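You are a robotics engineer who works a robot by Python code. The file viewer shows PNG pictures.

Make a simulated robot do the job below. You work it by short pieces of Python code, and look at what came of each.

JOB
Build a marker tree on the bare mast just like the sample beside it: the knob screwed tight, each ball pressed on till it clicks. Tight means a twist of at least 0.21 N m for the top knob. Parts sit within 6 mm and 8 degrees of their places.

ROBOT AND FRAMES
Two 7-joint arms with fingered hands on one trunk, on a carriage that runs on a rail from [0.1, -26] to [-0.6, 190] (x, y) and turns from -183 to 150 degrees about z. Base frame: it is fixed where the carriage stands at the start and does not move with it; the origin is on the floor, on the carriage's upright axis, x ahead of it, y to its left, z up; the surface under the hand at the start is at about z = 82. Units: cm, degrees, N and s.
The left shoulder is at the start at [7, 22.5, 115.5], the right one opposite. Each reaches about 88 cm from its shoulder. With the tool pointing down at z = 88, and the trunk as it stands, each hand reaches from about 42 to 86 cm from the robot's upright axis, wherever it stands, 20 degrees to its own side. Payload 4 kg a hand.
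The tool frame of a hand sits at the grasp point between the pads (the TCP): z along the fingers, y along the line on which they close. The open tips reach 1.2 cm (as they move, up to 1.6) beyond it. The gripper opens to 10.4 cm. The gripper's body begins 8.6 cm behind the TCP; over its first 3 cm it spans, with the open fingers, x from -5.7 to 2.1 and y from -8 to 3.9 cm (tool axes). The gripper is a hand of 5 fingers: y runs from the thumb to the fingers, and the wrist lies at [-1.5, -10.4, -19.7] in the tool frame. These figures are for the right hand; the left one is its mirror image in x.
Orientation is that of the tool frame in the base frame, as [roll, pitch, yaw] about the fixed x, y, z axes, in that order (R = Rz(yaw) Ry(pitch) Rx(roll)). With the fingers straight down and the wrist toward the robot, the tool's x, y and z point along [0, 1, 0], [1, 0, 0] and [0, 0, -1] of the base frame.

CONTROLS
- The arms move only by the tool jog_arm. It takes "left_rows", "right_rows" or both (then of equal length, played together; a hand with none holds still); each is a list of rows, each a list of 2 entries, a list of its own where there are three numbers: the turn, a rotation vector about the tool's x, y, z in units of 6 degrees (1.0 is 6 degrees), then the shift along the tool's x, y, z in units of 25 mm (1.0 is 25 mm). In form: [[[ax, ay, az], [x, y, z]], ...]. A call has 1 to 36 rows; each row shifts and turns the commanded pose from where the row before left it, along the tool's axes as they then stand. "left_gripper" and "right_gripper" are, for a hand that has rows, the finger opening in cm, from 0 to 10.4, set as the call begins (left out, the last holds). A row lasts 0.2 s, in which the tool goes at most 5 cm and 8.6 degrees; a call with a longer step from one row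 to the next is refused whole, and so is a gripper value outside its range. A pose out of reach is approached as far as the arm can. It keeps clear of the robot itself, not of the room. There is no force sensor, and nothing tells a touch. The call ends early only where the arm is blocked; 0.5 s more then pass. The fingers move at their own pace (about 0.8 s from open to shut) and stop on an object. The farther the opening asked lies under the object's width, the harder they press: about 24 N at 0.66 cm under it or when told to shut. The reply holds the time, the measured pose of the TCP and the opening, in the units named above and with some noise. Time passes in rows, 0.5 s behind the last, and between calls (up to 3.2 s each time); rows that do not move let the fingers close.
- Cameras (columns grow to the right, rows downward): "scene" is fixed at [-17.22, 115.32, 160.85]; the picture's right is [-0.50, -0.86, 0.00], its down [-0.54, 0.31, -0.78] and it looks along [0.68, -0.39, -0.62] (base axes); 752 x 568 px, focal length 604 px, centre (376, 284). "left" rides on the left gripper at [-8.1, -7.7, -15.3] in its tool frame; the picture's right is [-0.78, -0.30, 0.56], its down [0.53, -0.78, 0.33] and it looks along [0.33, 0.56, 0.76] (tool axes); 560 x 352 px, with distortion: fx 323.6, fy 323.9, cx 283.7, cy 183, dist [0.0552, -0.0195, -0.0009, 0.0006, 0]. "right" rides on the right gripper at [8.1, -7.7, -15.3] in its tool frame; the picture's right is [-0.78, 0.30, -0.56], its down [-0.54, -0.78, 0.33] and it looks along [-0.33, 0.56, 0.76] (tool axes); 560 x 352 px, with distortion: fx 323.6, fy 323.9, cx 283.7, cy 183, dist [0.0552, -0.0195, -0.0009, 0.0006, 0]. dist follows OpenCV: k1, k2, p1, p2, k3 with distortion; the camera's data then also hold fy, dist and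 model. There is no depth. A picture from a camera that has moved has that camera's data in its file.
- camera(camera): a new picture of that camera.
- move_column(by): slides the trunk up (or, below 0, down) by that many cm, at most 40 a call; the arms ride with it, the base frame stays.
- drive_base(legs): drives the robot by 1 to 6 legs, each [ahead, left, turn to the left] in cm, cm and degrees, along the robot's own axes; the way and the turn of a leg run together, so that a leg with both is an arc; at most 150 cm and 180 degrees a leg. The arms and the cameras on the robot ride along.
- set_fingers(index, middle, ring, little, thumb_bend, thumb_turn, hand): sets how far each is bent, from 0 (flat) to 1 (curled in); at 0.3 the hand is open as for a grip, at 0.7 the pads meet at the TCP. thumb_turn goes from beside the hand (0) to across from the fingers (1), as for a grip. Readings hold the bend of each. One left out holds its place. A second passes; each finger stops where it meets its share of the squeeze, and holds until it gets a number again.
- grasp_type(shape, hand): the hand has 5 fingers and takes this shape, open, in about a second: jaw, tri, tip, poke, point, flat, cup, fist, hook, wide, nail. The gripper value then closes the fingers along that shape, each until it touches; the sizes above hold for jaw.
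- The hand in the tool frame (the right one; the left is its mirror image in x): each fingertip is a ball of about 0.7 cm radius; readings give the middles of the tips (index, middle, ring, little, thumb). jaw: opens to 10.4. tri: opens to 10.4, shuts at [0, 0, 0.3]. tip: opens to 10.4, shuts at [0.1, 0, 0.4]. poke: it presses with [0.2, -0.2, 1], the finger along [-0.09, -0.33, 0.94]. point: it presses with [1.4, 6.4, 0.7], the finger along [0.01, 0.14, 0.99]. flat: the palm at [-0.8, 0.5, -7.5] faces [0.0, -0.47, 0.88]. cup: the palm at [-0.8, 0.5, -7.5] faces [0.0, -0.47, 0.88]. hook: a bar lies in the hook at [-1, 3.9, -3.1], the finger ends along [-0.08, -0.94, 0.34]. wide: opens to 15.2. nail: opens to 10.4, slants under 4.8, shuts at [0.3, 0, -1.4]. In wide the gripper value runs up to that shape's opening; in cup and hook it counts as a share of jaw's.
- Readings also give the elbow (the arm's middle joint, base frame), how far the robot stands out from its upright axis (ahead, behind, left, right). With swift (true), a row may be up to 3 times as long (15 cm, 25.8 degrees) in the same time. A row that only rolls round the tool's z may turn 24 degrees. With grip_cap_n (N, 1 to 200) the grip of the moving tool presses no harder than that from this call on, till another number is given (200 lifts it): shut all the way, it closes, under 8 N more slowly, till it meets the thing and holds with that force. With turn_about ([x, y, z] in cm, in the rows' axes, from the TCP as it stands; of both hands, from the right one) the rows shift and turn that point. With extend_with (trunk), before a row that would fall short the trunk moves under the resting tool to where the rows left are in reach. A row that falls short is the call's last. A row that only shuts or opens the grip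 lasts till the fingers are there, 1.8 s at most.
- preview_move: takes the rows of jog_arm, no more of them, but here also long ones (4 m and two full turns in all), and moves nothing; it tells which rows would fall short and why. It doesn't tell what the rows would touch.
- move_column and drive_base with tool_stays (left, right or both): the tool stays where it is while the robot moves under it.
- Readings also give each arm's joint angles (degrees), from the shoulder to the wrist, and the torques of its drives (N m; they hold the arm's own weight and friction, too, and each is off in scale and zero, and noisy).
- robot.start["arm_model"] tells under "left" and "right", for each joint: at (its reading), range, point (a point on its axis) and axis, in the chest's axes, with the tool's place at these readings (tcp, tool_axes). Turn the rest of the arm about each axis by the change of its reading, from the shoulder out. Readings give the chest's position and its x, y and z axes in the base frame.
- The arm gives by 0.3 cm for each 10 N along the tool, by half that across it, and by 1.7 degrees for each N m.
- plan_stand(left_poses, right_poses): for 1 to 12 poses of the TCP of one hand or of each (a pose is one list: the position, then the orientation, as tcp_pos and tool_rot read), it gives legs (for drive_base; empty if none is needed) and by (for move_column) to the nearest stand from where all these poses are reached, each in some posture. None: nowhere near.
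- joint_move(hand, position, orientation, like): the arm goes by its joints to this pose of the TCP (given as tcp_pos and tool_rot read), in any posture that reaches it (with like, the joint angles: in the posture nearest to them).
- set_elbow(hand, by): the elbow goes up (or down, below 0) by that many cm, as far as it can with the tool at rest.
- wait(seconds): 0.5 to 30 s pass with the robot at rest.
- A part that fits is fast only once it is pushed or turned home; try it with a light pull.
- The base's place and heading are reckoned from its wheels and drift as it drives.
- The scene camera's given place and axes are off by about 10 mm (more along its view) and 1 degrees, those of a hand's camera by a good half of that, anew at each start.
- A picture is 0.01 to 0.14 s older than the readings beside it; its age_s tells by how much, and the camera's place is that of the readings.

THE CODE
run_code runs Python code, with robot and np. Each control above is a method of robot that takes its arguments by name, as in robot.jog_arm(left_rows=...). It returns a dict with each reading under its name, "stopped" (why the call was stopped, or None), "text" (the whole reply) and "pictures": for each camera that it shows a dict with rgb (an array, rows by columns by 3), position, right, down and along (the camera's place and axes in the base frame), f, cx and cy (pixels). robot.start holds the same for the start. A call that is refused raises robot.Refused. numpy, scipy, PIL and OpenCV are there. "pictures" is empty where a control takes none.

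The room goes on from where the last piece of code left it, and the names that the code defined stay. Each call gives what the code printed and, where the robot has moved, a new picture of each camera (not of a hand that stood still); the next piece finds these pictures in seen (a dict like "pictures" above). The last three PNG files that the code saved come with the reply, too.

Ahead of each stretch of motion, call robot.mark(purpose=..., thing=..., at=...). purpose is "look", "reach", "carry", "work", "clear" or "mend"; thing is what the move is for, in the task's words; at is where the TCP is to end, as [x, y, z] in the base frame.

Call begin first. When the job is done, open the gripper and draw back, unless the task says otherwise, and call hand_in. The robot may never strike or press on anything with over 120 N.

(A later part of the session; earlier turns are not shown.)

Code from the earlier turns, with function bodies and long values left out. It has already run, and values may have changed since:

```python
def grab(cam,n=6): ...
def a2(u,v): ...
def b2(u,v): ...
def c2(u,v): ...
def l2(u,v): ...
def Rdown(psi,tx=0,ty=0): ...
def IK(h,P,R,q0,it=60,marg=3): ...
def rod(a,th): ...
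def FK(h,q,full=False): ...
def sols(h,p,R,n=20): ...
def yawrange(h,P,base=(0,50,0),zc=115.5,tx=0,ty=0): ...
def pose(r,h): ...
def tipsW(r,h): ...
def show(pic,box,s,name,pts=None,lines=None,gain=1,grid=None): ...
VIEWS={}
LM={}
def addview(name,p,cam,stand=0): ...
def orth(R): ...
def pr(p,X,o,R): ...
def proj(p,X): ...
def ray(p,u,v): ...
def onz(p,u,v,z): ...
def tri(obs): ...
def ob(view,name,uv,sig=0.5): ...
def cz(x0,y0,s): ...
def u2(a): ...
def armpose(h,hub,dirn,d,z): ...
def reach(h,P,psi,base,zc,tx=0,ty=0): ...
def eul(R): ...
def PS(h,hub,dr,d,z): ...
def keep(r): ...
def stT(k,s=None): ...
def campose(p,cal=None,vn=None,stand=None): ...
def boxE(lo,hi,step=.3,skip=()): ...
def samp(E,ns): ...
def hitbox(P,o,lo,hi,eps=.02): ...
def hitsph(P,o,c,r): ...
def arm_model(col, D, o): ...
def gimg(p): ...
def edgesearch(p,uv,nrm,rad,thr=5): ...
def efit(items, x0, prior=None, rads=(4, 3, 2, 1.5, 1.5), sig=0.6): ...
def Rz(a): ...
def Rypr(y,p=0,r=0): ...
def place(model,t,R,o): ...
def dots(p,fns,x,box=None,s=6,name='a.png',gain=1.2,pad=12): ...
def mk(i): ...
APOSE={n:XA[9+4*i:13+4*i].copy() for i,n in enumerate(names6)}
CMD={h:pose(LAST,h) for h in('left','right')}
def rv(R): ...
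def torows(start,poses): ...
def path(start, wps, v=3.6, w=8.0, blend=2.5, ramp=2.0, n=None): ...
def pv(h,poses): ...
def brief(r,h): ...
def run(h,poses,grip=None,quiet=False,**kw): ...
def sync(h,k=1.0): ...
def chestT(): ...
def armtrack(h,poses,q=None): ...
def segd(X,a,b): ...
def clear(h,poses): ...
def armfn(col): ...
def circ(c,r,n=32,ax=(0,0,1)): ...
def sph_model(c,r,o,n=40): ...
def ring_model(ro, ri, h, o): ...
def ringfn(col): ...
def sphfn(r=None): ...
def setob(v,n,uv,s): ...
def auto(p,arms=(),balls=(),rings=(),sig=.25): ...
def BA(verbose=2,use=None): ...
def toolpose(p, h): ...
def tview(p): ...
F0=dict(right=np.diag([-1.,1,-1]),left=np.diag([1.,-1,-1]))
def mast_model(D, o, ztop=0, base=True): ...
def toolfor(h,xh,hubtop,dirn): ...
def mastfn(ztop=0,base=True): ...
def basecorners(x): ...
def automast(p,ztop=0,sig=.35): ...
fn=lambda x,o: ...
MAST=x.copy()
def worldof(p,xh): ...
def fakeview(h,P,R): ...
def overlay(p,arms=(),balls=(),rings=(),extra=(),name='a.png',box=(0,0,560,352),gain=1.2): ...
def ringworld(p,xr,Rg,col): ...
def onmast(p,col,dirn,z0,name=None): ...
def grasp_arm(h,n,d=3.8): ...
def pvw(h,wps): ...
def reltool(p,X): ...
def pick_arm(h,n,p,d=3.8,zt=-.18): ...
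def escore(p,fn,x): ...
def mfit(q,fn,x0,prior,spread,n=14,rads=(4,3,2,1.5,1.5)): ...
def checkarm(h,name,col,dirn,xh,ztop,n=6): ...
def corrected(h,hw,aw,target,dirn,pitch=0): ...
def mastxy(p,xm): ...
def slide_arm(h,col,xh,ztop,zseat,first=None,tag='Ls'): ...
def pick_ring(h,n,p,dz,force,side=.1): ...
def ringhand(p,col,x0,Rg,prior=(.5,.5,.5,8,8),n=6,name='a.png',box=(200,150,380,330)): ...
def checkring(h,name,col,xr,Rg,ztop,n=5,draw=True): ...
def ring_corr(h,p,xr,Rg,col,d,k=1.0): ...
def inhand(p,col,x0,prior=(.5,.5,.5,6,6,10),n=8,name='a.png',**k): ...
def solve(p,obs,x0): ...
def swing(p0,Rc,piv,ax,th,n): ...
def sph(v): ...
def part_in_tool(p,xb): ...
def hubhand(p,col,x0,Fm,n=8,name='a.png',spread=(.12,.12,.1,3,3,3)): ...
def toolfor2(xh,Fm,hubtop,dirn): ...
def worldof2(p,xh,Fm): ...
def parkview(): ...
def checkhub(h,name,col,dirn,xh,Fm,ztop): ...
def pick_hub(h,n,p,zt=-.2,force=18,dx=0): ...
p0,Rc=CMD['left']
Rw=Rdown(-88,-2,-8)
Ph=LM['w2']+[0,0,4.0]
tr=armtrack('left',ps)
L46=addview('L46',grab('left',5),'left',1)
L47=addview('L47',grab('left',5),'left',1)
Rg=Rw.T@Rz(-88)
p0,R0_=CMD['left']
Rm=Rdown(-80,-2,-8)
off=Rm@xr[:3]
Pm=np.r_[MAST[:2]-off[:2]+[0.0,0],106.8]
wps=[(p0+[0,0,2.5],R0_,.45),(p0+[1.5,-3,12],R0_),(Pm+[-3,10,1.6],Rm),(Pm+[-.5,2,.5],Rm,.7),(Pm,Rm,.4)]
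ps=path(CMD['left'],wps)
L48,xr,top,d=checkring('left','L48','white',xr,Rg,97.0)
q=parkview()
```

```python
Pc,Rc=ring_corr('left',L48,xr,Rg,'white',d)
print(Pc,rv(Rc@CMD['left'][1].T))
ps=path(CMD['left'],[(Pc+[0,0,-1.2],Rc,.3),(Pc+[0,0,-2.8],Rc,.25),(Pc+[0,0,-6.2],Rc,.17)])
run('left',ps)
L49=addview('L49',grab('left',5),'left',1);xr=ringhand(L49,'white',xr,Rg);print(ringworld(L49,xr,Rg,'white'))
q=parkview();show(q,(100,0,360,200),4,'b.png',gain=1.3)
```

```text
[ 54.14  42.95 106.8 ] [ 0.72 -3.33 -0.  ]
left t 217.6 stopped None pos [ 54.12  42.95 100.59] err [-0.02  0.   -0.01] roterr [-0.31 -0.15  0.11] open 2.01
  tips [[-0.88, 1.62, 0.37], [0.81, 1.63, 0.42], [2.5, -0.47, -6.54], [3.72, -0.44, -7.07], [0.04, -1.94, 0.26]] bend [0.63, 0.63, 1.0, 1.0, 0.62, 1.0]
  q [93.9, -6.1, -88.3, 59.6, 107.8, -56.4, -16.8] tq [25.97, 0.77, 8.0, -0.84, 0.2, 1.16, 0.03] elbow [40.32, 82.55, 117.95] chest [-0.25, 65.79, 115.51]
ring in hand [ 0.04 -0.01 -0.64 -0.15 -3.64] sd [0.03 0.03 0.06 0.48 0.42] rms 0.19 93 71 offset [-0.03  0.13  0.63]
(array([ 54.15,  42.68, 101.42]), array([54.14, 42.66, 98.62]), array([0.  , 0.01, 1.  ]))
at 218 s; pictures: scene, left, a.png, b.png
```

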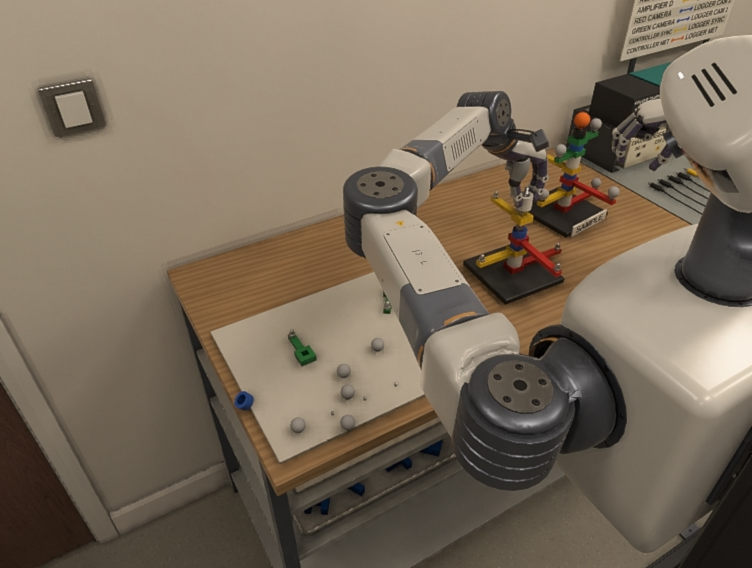

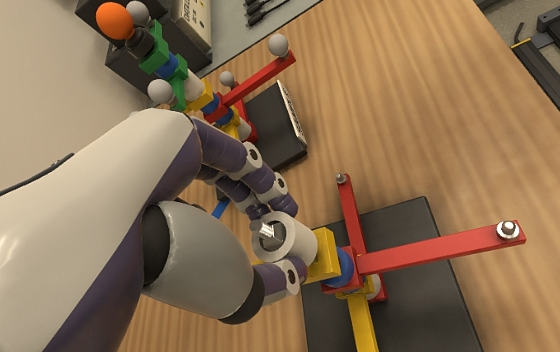

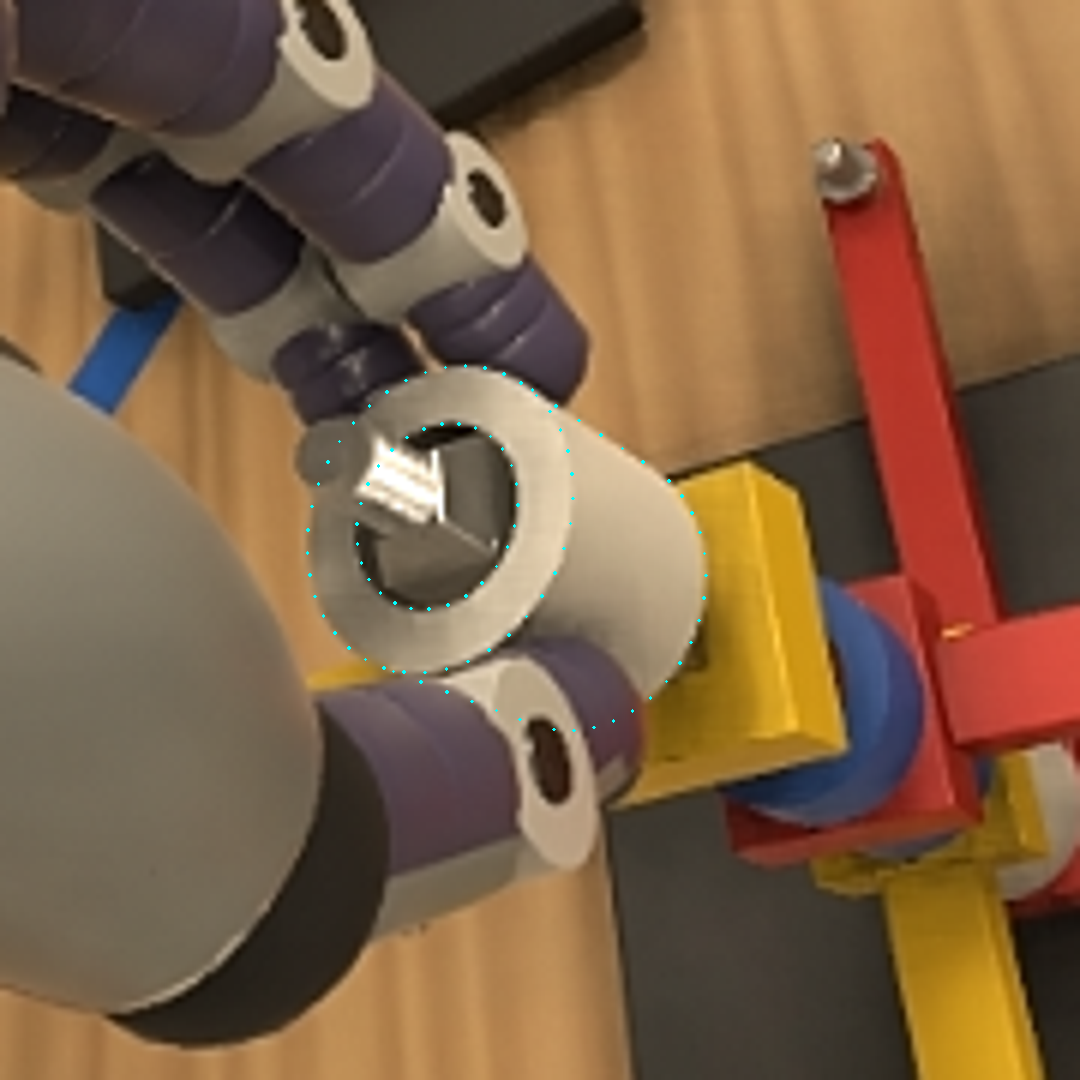

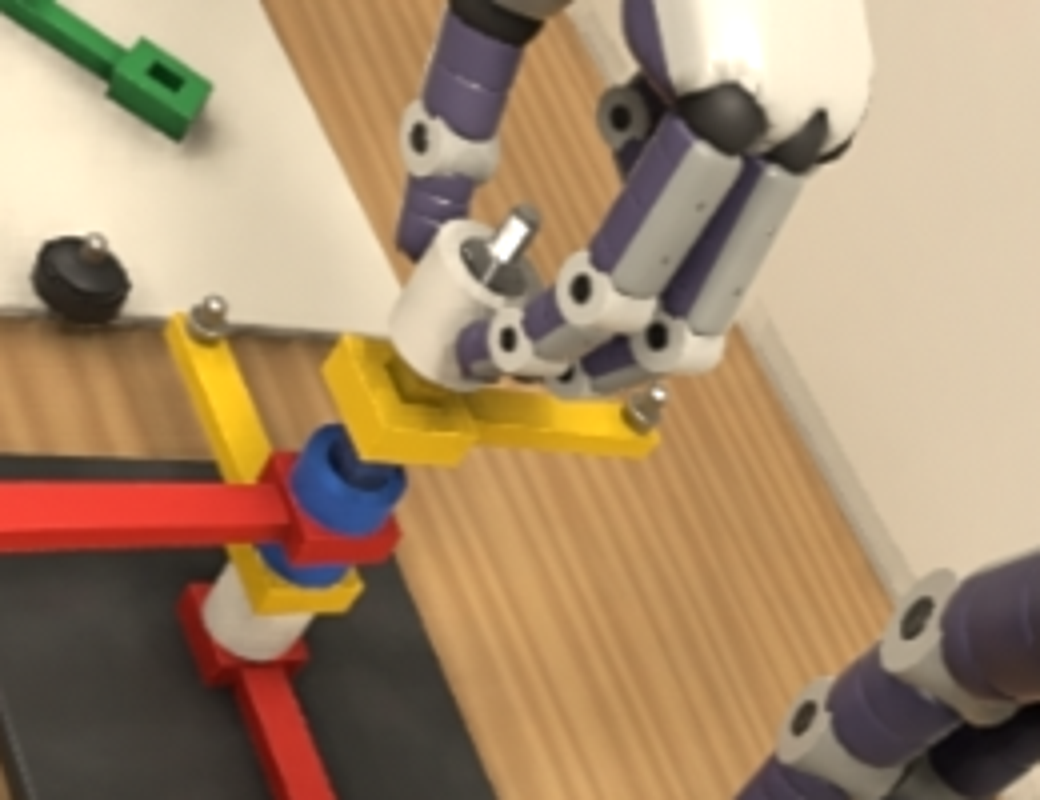

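```python
p0,Rc=CMD['left']
run('left',path(CMD['left'],[(p0+[0,0,-1.3],Rc,.25),(np.r_[p0[:2],96.65],Rc,.15)]))
L50=addview('L50',grab('left',5),'left',1);xr=ringhand(L50,'white',xr,Rg);print(ringworld(L50,xr,Rg,'white'))
q=parkview();show(q,(100,0,360,200),4,'b.png',gain=1.3)
onmast(q,'yellow',0,94.45);onmast(q,'red',180,91.8)
```

```text
left t 219.6 stopped None pos [54.1  42.89 96.85] err [-0.04 -0.06  0.2 ] roterr [-0.41 -0.17  0.02] open 2.04
  tips [[-0.88, 1.62, 0.37], [0.81, 1.63, 0.42], [2.5, -0.47, -6.54], [3.72, -0.44, -7.07], [0.04, -1.94, 0.26]] bend [0.63, 0.63, 1.0, 1.0, 0.62, 1.0]
  q [91.4, -5.9, -91.1, 60.3, 107.3, -52.8, -17.6] tq [22.39, -0.26, 5.81, -0.59, -0.05, 0.34, 0.02] elbow [40.42, 83.01, 116.07] chest [-0.2, 65.6, 115.31]
ring in hand [ 0.02  0.   -0.65  0.39 -3.68] sd [0.04 0.04 0.08 0.56 0.49] rms 0.17 79 54 offset [-0.02  0.11  0.64]
(array([54.05, 42.77, 97.63]), array([54.04, 42.76, 94.83]), array([0., 0., 1.]))
hub top z, yaw, pitch [94.75  1.04 -0.1   0.    0.  ] 0.2 94
hub top z, yaw, pitch [92.28  1.28 -0.39 -0.09 -0.18] 0.25 127
at 220 s; pictures: scene, left, a.png, b.png
```

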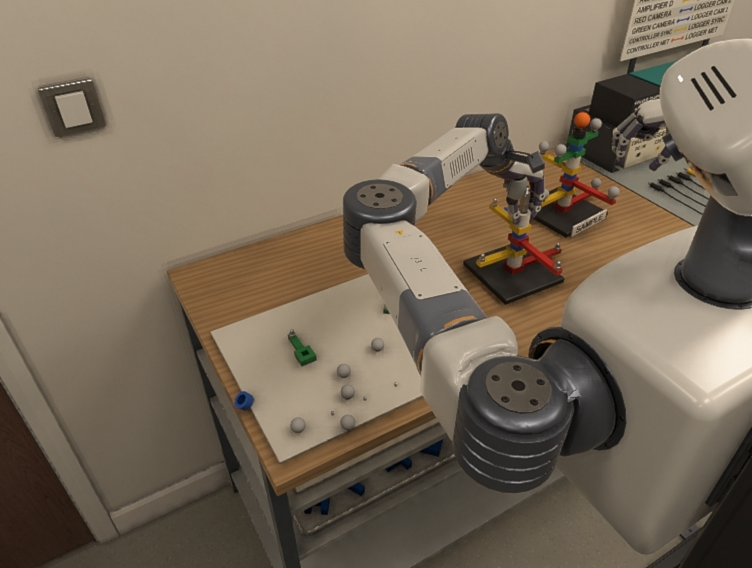

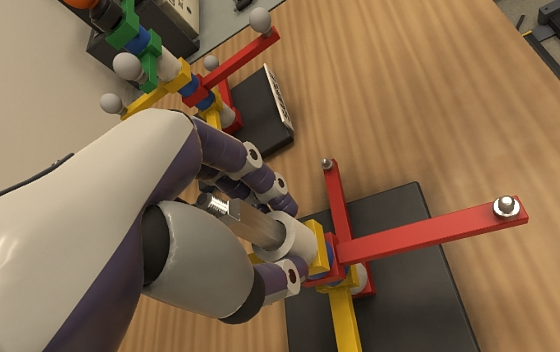

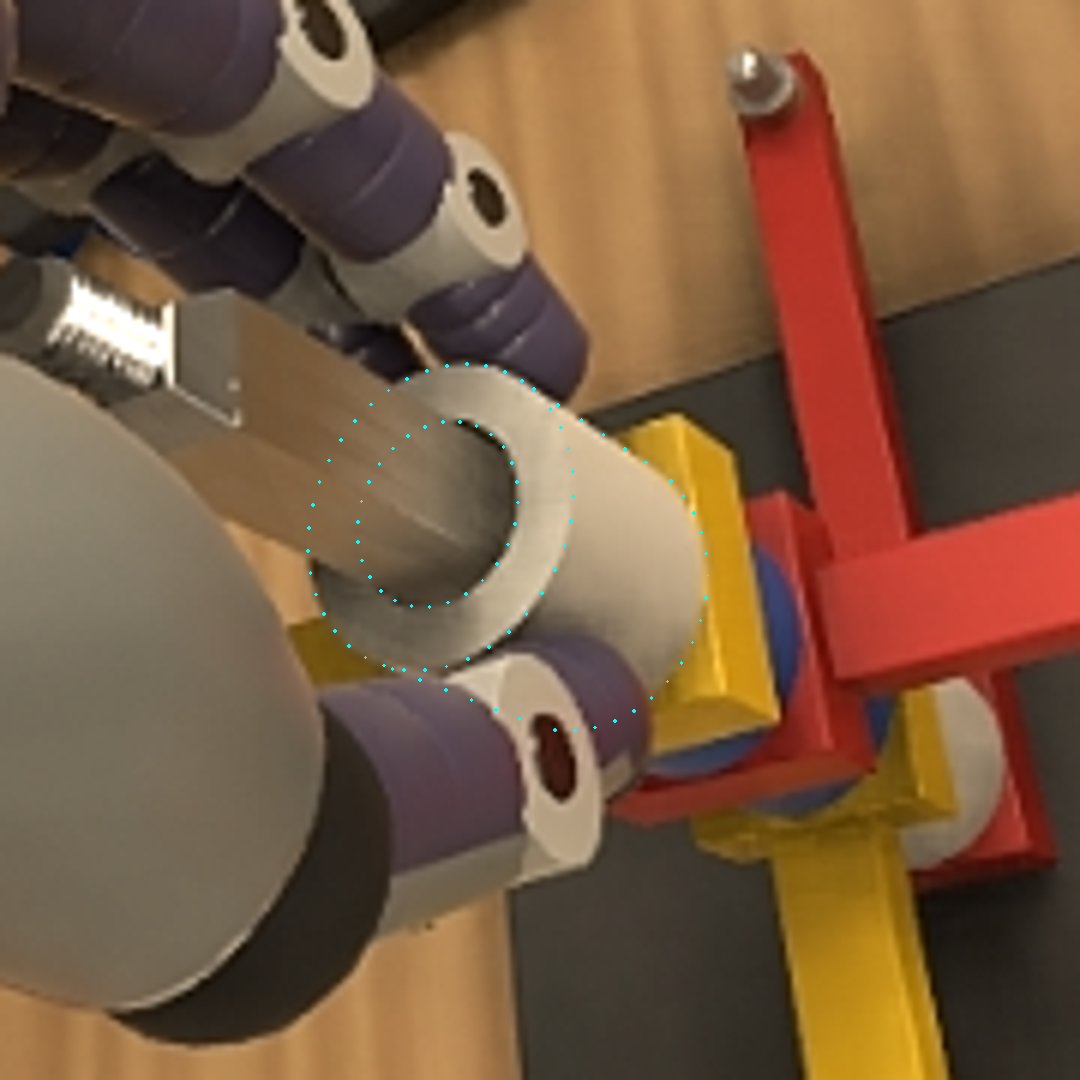

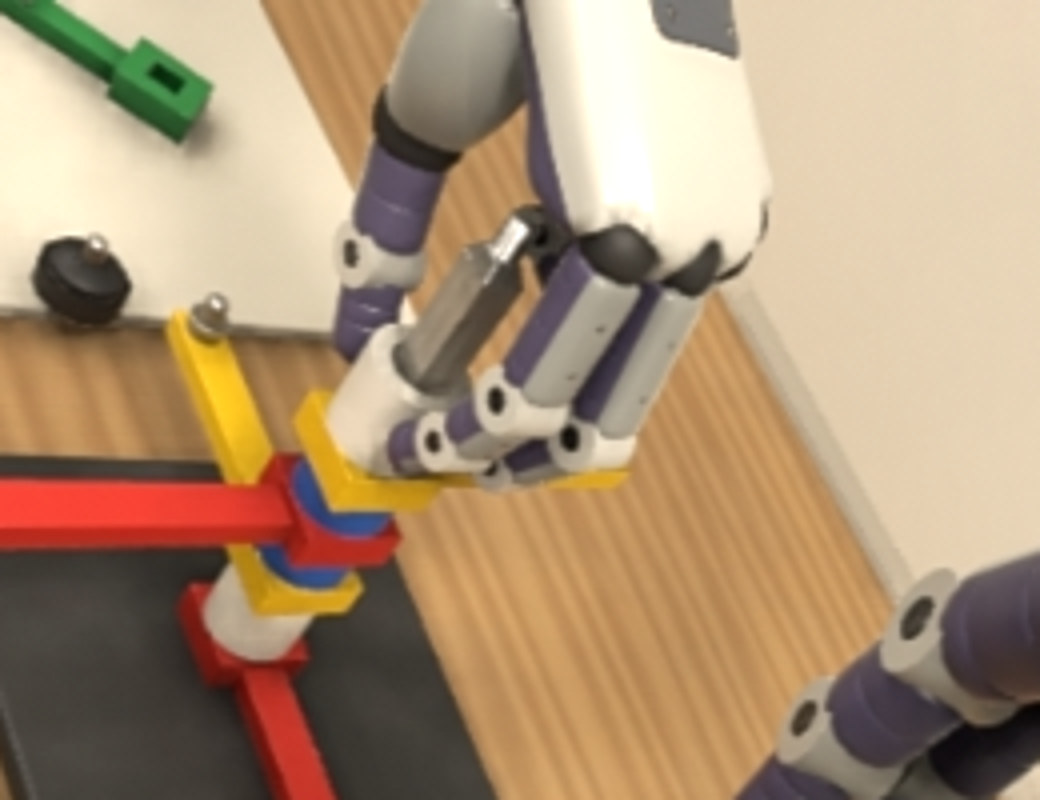

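```python
p0,Rc=CMD['left']
print(APOSE['g2'],APOSE['g1'])
Rgn=Rdown(APOSE['g2'][3]-90)
Ph=LM['g2hub']+[0,0,4.5]
wps=[(p0+[0,0,9],Rc,.6),(p0+[0,9,10.5],Rc),(Ph+[0,-10,10],Rgn),(Ph+[0,-1,2.5],Rgn,.8),(Ph,Rgn,.5)]
ps=path(CMD['left'],wps);print(len(ps));clear('left',ps)
pvw('left',wps+[(Ph-[0,0,4.7],Rgn)])
tr=armtrack('left',ps)
assert all(t[1] for t in tr)
robot.mark(purpose='clear',thing='second white spacer',at=list(np.round(p0+[0,0,9],1)))
run('left',[CMD['left']],grip=4.4,quiet=True)
robot.mark(purpose='reach',thing='first green arm',at=list(np.round(LM['g2hub'],1)))
run('left',ps)
L51=addview('L51',grab('left',5),'left',1)
overlay(L51,arms=['g2'],balls=['ball1','ball2','ball3'],name='a.png')
q=parkview();show(q,(100,0,360,200),4,'b.png',gain=1.3)
```

```text
[53.36 90.63 84.16 -0.09] [ 60.79  68.24  84.29 140.17]
23
arm axis clearance {'mast': np.float64(17.7), 's_top': np.float64(39.7), 's_gL': np.float64(36.6)} allok True q end [ 78.  57. -85.  88. 118. -68. -68.] elbow [ 26.44 115.65 111.44]
every row is in reach
left fingertips at the last pose, as now bent (base frame): [[52.5, 88.9, 83.5], [54.2, 88.8, 83.5], [55.9, 90.9, 90.4], [57.1, 91.0, 91.0], [53.4, 92.4, 83.6]]
left t 226.0 stopped None pos [53.48 90.57 88.53] err [ 0.18 -0.02 -0.21] roterr [-0.1   0.1   0.09] open 4.35
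  tips [[-0.91, 2.96, 0.42], [0.84, 2.85, 0.38], [2.52, -0.69, -5.49], [3.57, -0.8, -6.27], [-0.11, -2.97, 0.22]] bend [0.53, 0.53, 0.95, 0.96, 0.54, 1.0]
  q [79.1, 56.9, -85.9, 88.0, 118.2, -67.6, -67.4] tq [20.76, 1.27, 9.12, -0.4, 0.67, 0.43, 0.07] elbow [26.71, 115.47, 111.46] chest [-0.31, 65.78, 115.17]
at 226 s; pictures: scene, left, a.png, b.png
```

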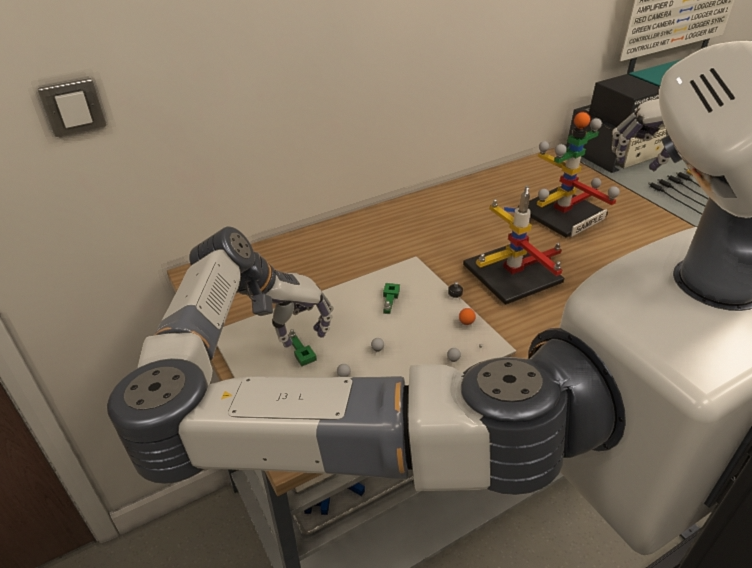

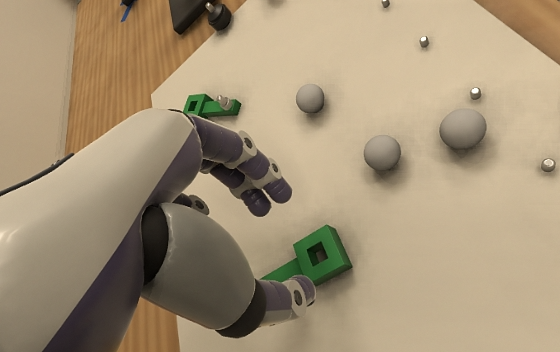

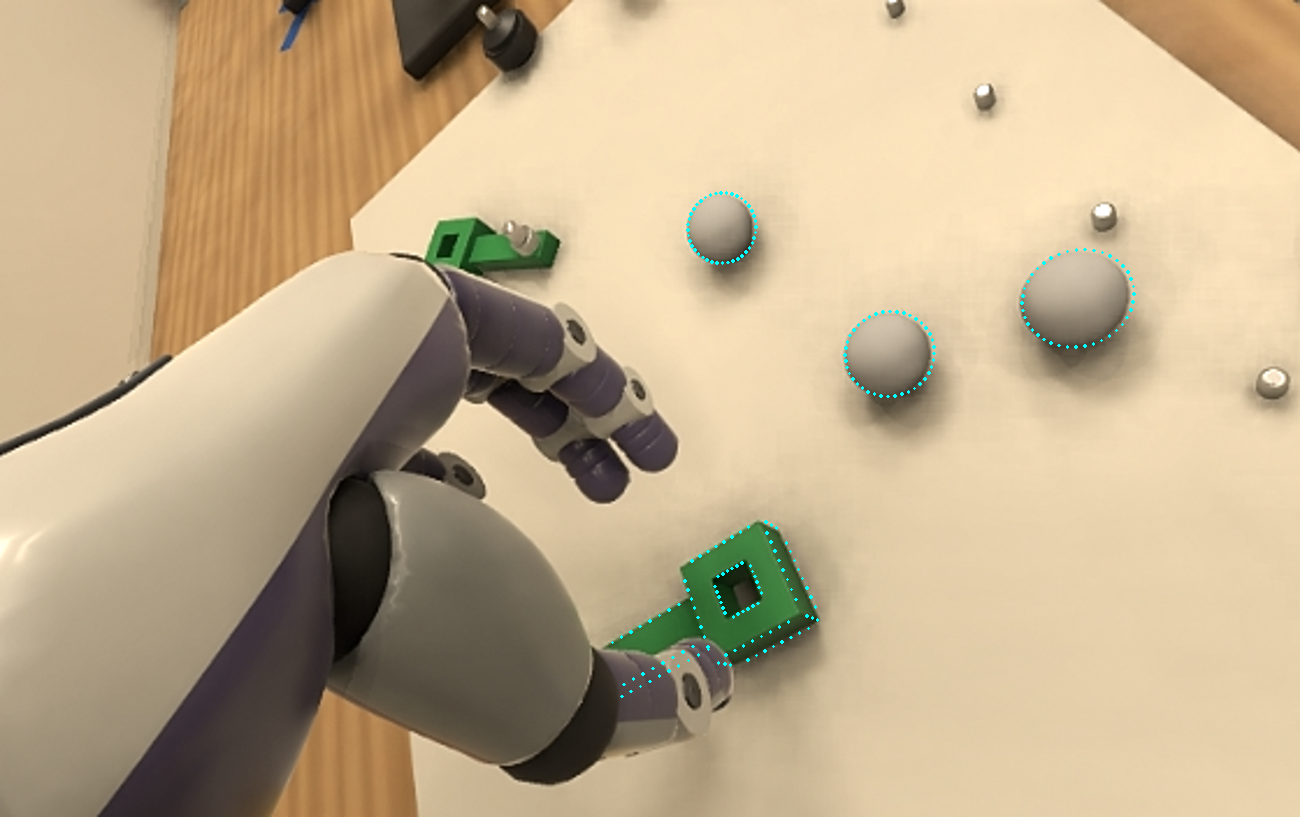

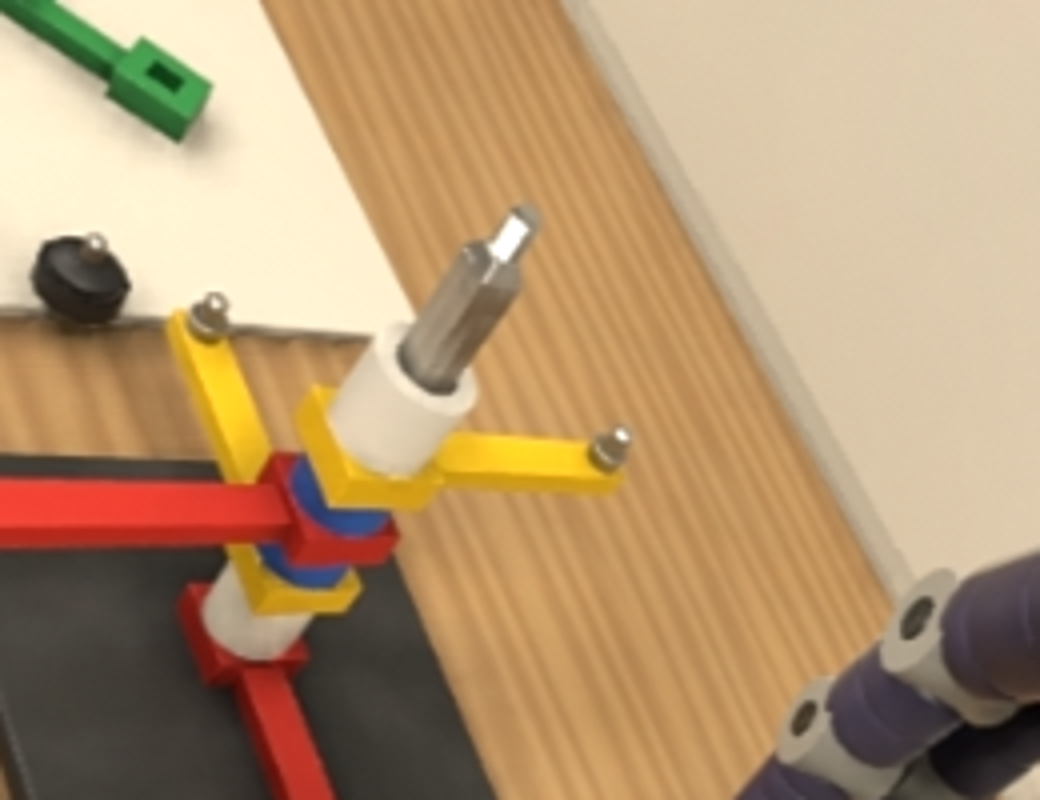

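```python
auto(L51,arms=['g2'],balls=['ball1','ball2','ball3']);BA(0)
Pg=pick_hub('left','g2',L51,zt=-.12)
L52=addview('L52',grab('left',5),'left',1)
xh=hubhand(L52,'green',np.r_[0,0,-.1,0,0,0],F0['left']);print(worldof2(L52,xh,F0['left']))
```

```text
L51 [('g2', 0.16, 94.0, 0.0), ('ball1', 0.17, 44.0, 1.18), ('ball2', 0.14, 43.0, 1.18), ('ball3', 0.18, 44.0, 1.19)]
move [-0.01  0.22 -4.46] to [53.29 90.81 84.28]
left t 227.5 stopped None pos [53.44 90.65 84.09] err [ 0.15 -0.16 -0.19] roterr [0.   0.1  0.09] open 4.35
  tips [[-0.91, 2.96, 0.42], [0.84, 2.85, 0.38], [2.52, -0.69, -5.49], [3.57, -0.8, -6.27], [-0.11, -2.97, 0.22]] bend [0.53, 0.53, 0.95, 0.96, 0.54, 1.0]
  q [74.1, 55.7, -86.0, 85.6, 117.1, -64.3, -71.0] tq [21.04, 2.43, 8.68, 0.18, 0.7, 0.48, 0.02] elbow [26.63, 115.35, 109.16] chest [-0.31, 65.78, 115.17]
left t 229.1 stopped None pos [53.42 90.67 84.09] err [ 0.13 -0.14 -0.19] roterr [0.   0.1  0.09] open 2.52
  tips [[-0.79, 2.03, 0.37], [0.92, 2.01, 0.42], [2.49, -0.66, -5.92], [3.63, -0.67, -6.62], [-0.07, -2.04, 0.3]] bend [0.6, 0.6, 0.98, 1.0, 0.6, 1.0]
  q [74.1, 55.7, -86.0, 85.7, 117.1, -64.3, -71.0] tq [20.81, 1.91, 8.86, -0.02, 0.82, 0.39, 0.04] elbow [26.63, 115.35, 109.16] chest [-0.32, 65.78, 115.17]
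in hand [ 0.1   0.06 -0.02  0.69  0.01  1.65] rms 0.11 81 56
(array([53.46, 90.37, 84.14]), array([0.51, 0.19, 1.39]))
at 229 s; pictures: scene, left, a.png
```

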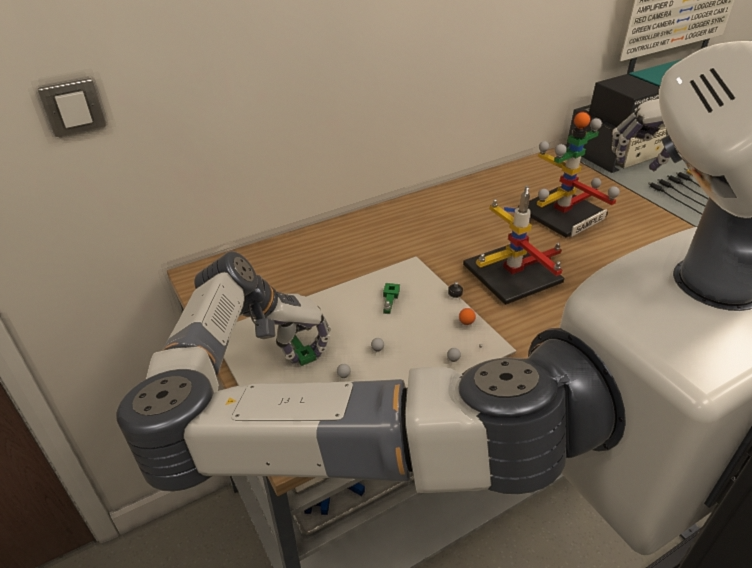

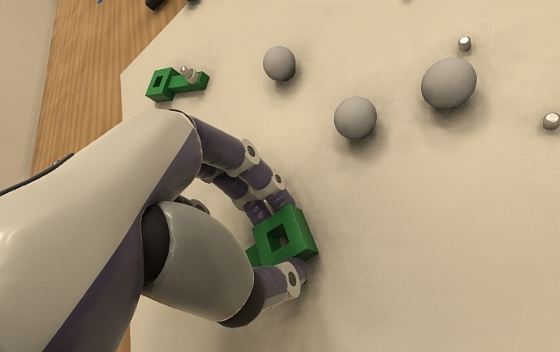

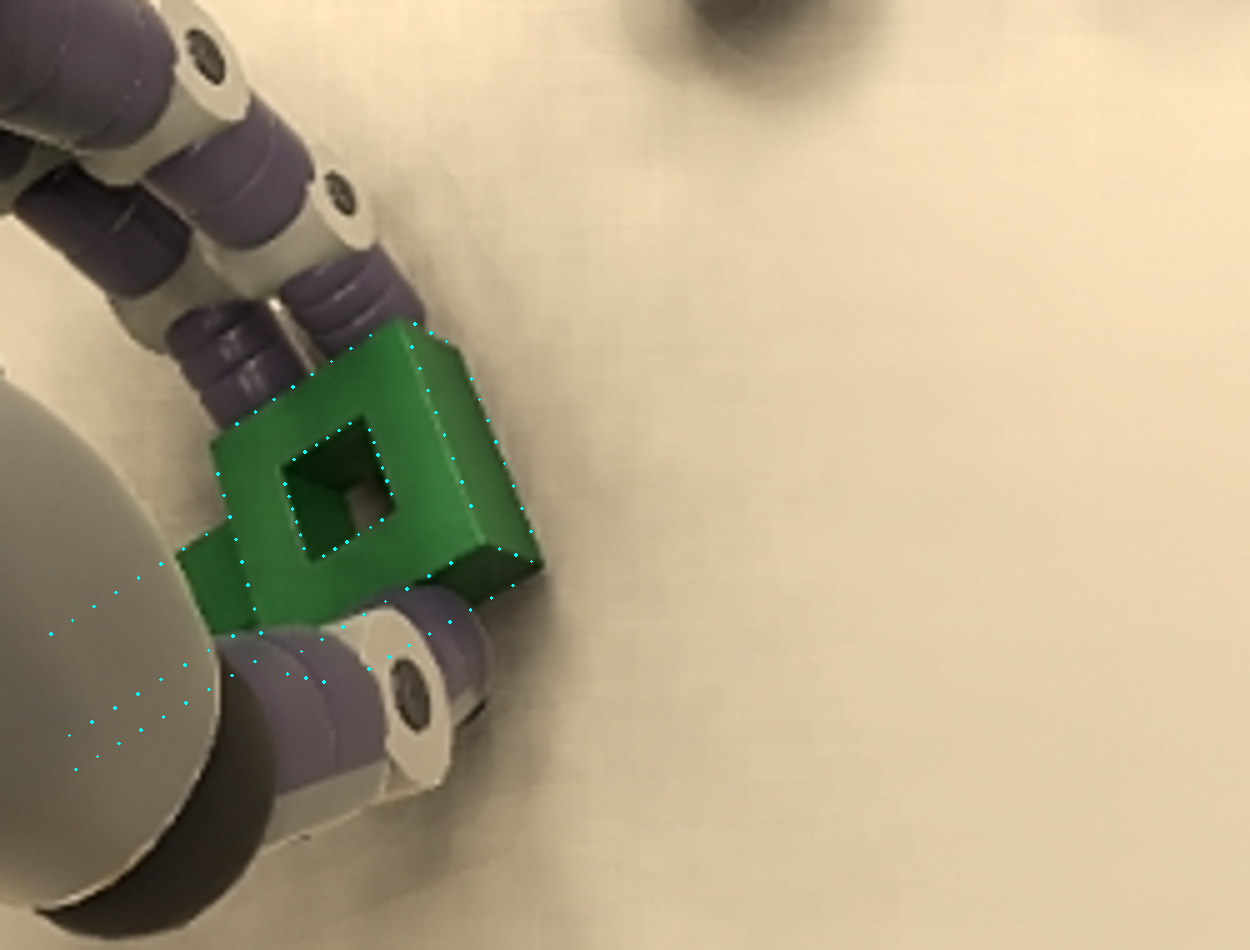

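```python
robot.mark(purpose='carry',thing='first green arm',at=[54.2,42.9,99.0])
p0,R0_=CMD['left'];Fm=F0['left']
Pm,Rm=toolfor2(np.r_[xh[:3],1.0,0,0],Fm,np.r_[MAST[0]+.12,MAST[1]+.05,106.3],MAST[3]+90)
wps=[(p0+[0,0,2],R0_,.4),(p0+[0,-3,11],Rdown(-78)),(Pm+[0,10,1.6],Rdown(-10)),(Pm+[0,2,.5],Rm,.7),(Pm,Rm,.4)]
ps=path(CMD['left'],wps);clear('left',ps);pvw('left',wps+[(Pm-[0,0,7.5],Rm)])
run('left',ps)
L53,xh,hw,aw,mx=checkhub('left','L53','green',90,xh,Fm,97.6)
```

```text
arm axis clearance {'mast': np.float64(25.2), 's_top': np.float64(40.5), 's_gL': np.float64(39.9)} allok True q end [109. -17. -94.  64.  74. -82.  80.] elbow [ 36.8   76.25 125.44]
every row is in reach
left fingertips at the last pose, as now bent (base frame): [[56.1, 41.8, 98.3], [56.2, 43.5, 98.3], [53.6, 45.3, 104.8], [53.7, 46.4, 105.3], [52.2, 42.9, 98.4]]
left t 233.8 stopped None pos [ 54.17  42.76 106.19] err [-0.01 -0.08 -0.09] roterr [-0.19  0.11 -0.35] open 2.47
  tips [[-0.79, 2.03, 0.37], [0.92, 2.01, 0.42], [2.45, -0.59, -6.47], [3.73, -0.46, -7.0], [0.02, -1.95, 0.32]] bend [0.61, 0.6, 1.0, 1.0, 0.62, 1.0]
  q [107.3, -17.2, -92.3, 64.5, 71.8, -82.8, 79.9] tq [22.41, 2.76, 7.11, -1.91, -1.13, 0.32, 0.11] elbow [37.29, 76.15, 125.11] chest [-0.27, 65.92, 115.63]
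in hand [ 0.15  0.04 -0.05 -1.   -0.05  1.05] rms 0.12 80 54
hub [ 54.25  42.82 106.39] [85.14  0.1   0.96] mast in this view [54.07 42.68 83.79 -2.35] 0.12 88
hub-mast [0.16 0.11] dyaw -2.4085255212073378
right cam: hub [ 54.16  43.07 106.33  85.12  -0.37   0.95] 53 mast [54.01 42.99 83.55 -2.17] hub-mast [0.16 0.08]
at 234 s; pictures: scene, left, a.png, b.png
```

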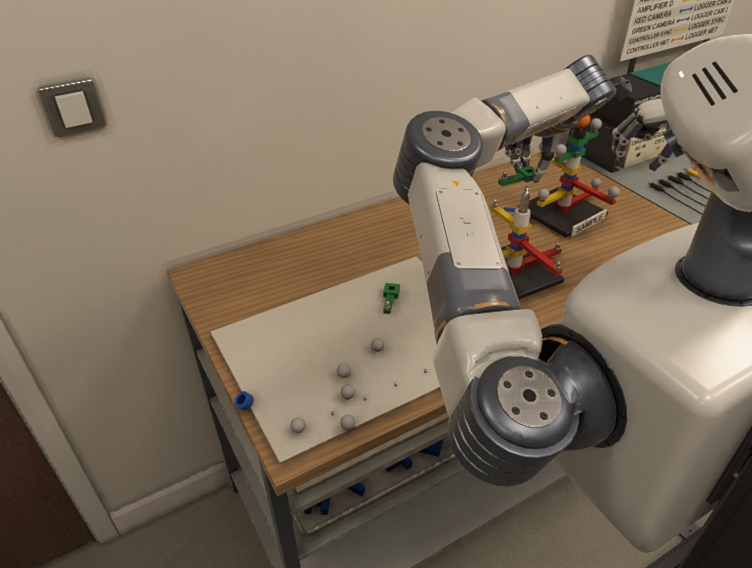

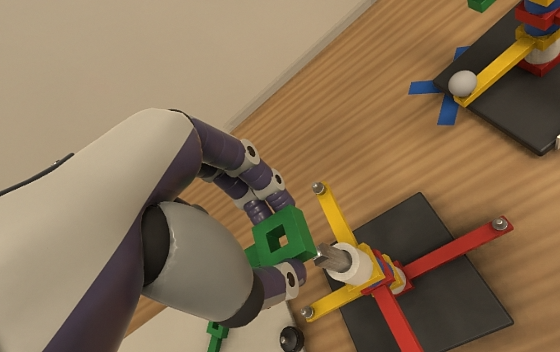

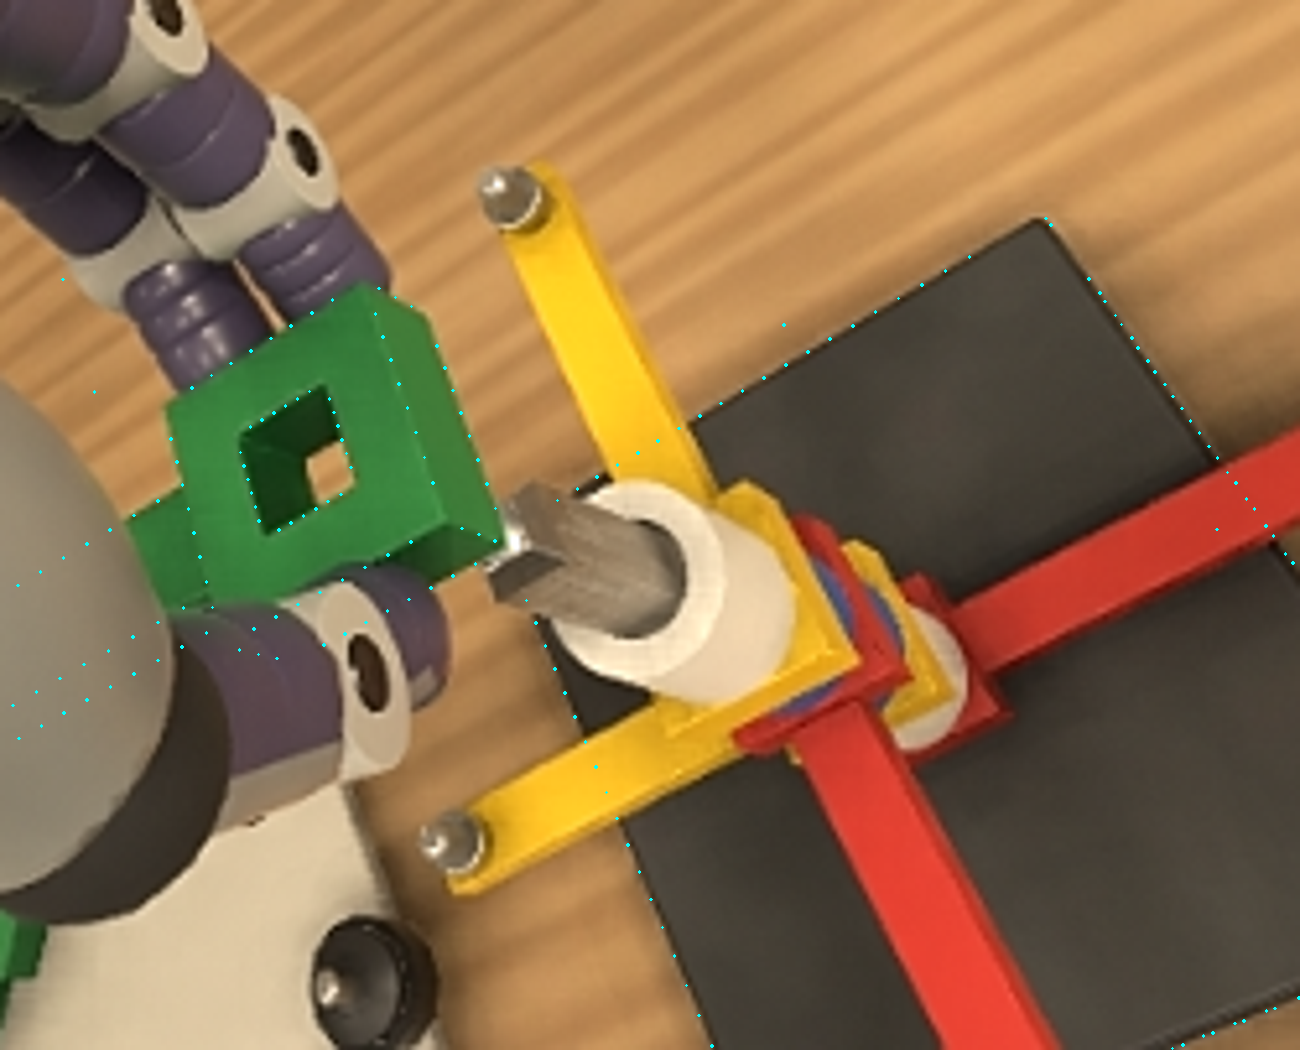

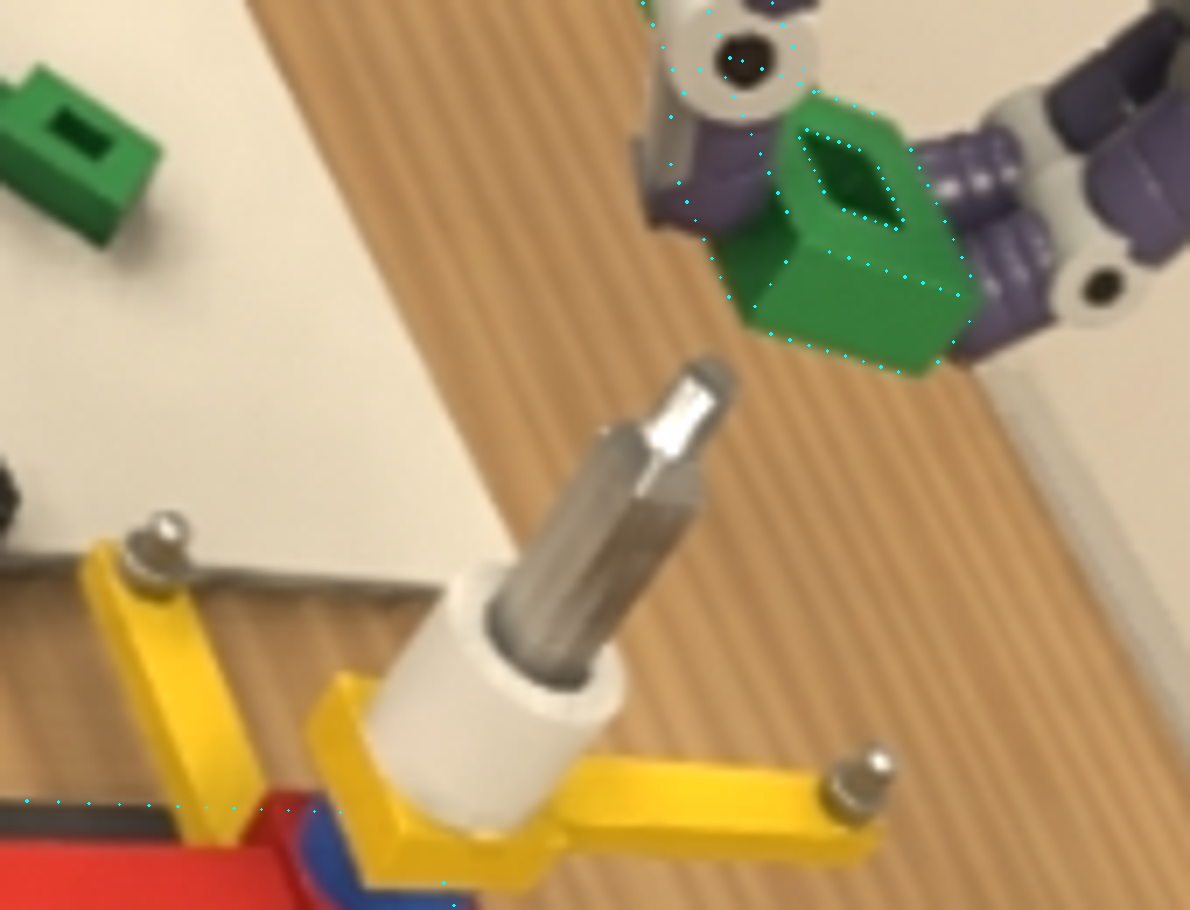

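```python
Pc,Rc=corrected('left',hw,aw,np.r_[mx+[0,0],103.2],MAST[3]+90+.1);print(Pc,rv(Rc@CMD['left'][1].T))
run('left',path(CMD['left'],[(Pc+[0,0,1.8],Rc,.25),(Pc,Rc,.2)]))
L54,xh,hw,aw,mx=checkhub('left','L54','green',90,xh,Fm,97.6)
show(L54,(240,190,340,280),10,'c.png',gain=1.6)
```

```text
[ 54.03  42.72 103.09] [ 0.04 -0.96  2.51]
left t 235.6 stopped None pos [ 54.09  42.61 103.01] err [ 0.06 -0.11 -0.08] roterr [-0.07 -0.04 -0.06] open 2.47
  tips [[-0.79, 2.03, 0.37], [0.99, 2.05, 0.4], [2.45, -0.59, -6.47], [3.73, -0.46, -7.0], [0.02, -1.95, 0.32]] bend [0.61, 0.61, 1.0, 1.0, 0.61, 1.0]
  q [103.6, -18.0, -93.1, 65.8, 67.2, -84.1, 84.6] tq [22.5, 1.59, 7.43, -2.21, -1.05, 0.18, 0.03] elbow [37.7, 75.93, 122.74] chest [-0.14, 65.76, 115.36]
in hand [ 0.15  0.05 -0.03  0.05 -0.39  1.04] rms 0.12 76 50
hub [ 54.13  42.63 103.19] [88.8  -0.31  0.06] mast in this view [54.14 42.62 83.75 -2.33] 0.16 83
hub-mast [-0.02 -0.01] dyaw 1.253321784527401
right cam: hub [ 53.84  42.84 103.25  88.89  -0.42   1.93] 56 mast [53.99 42.98 83.55 -2.2 ] hub-mast [-0.15 -0.14]
at 236 s; pictures: scene, left, a.png, b.png, c.png
```

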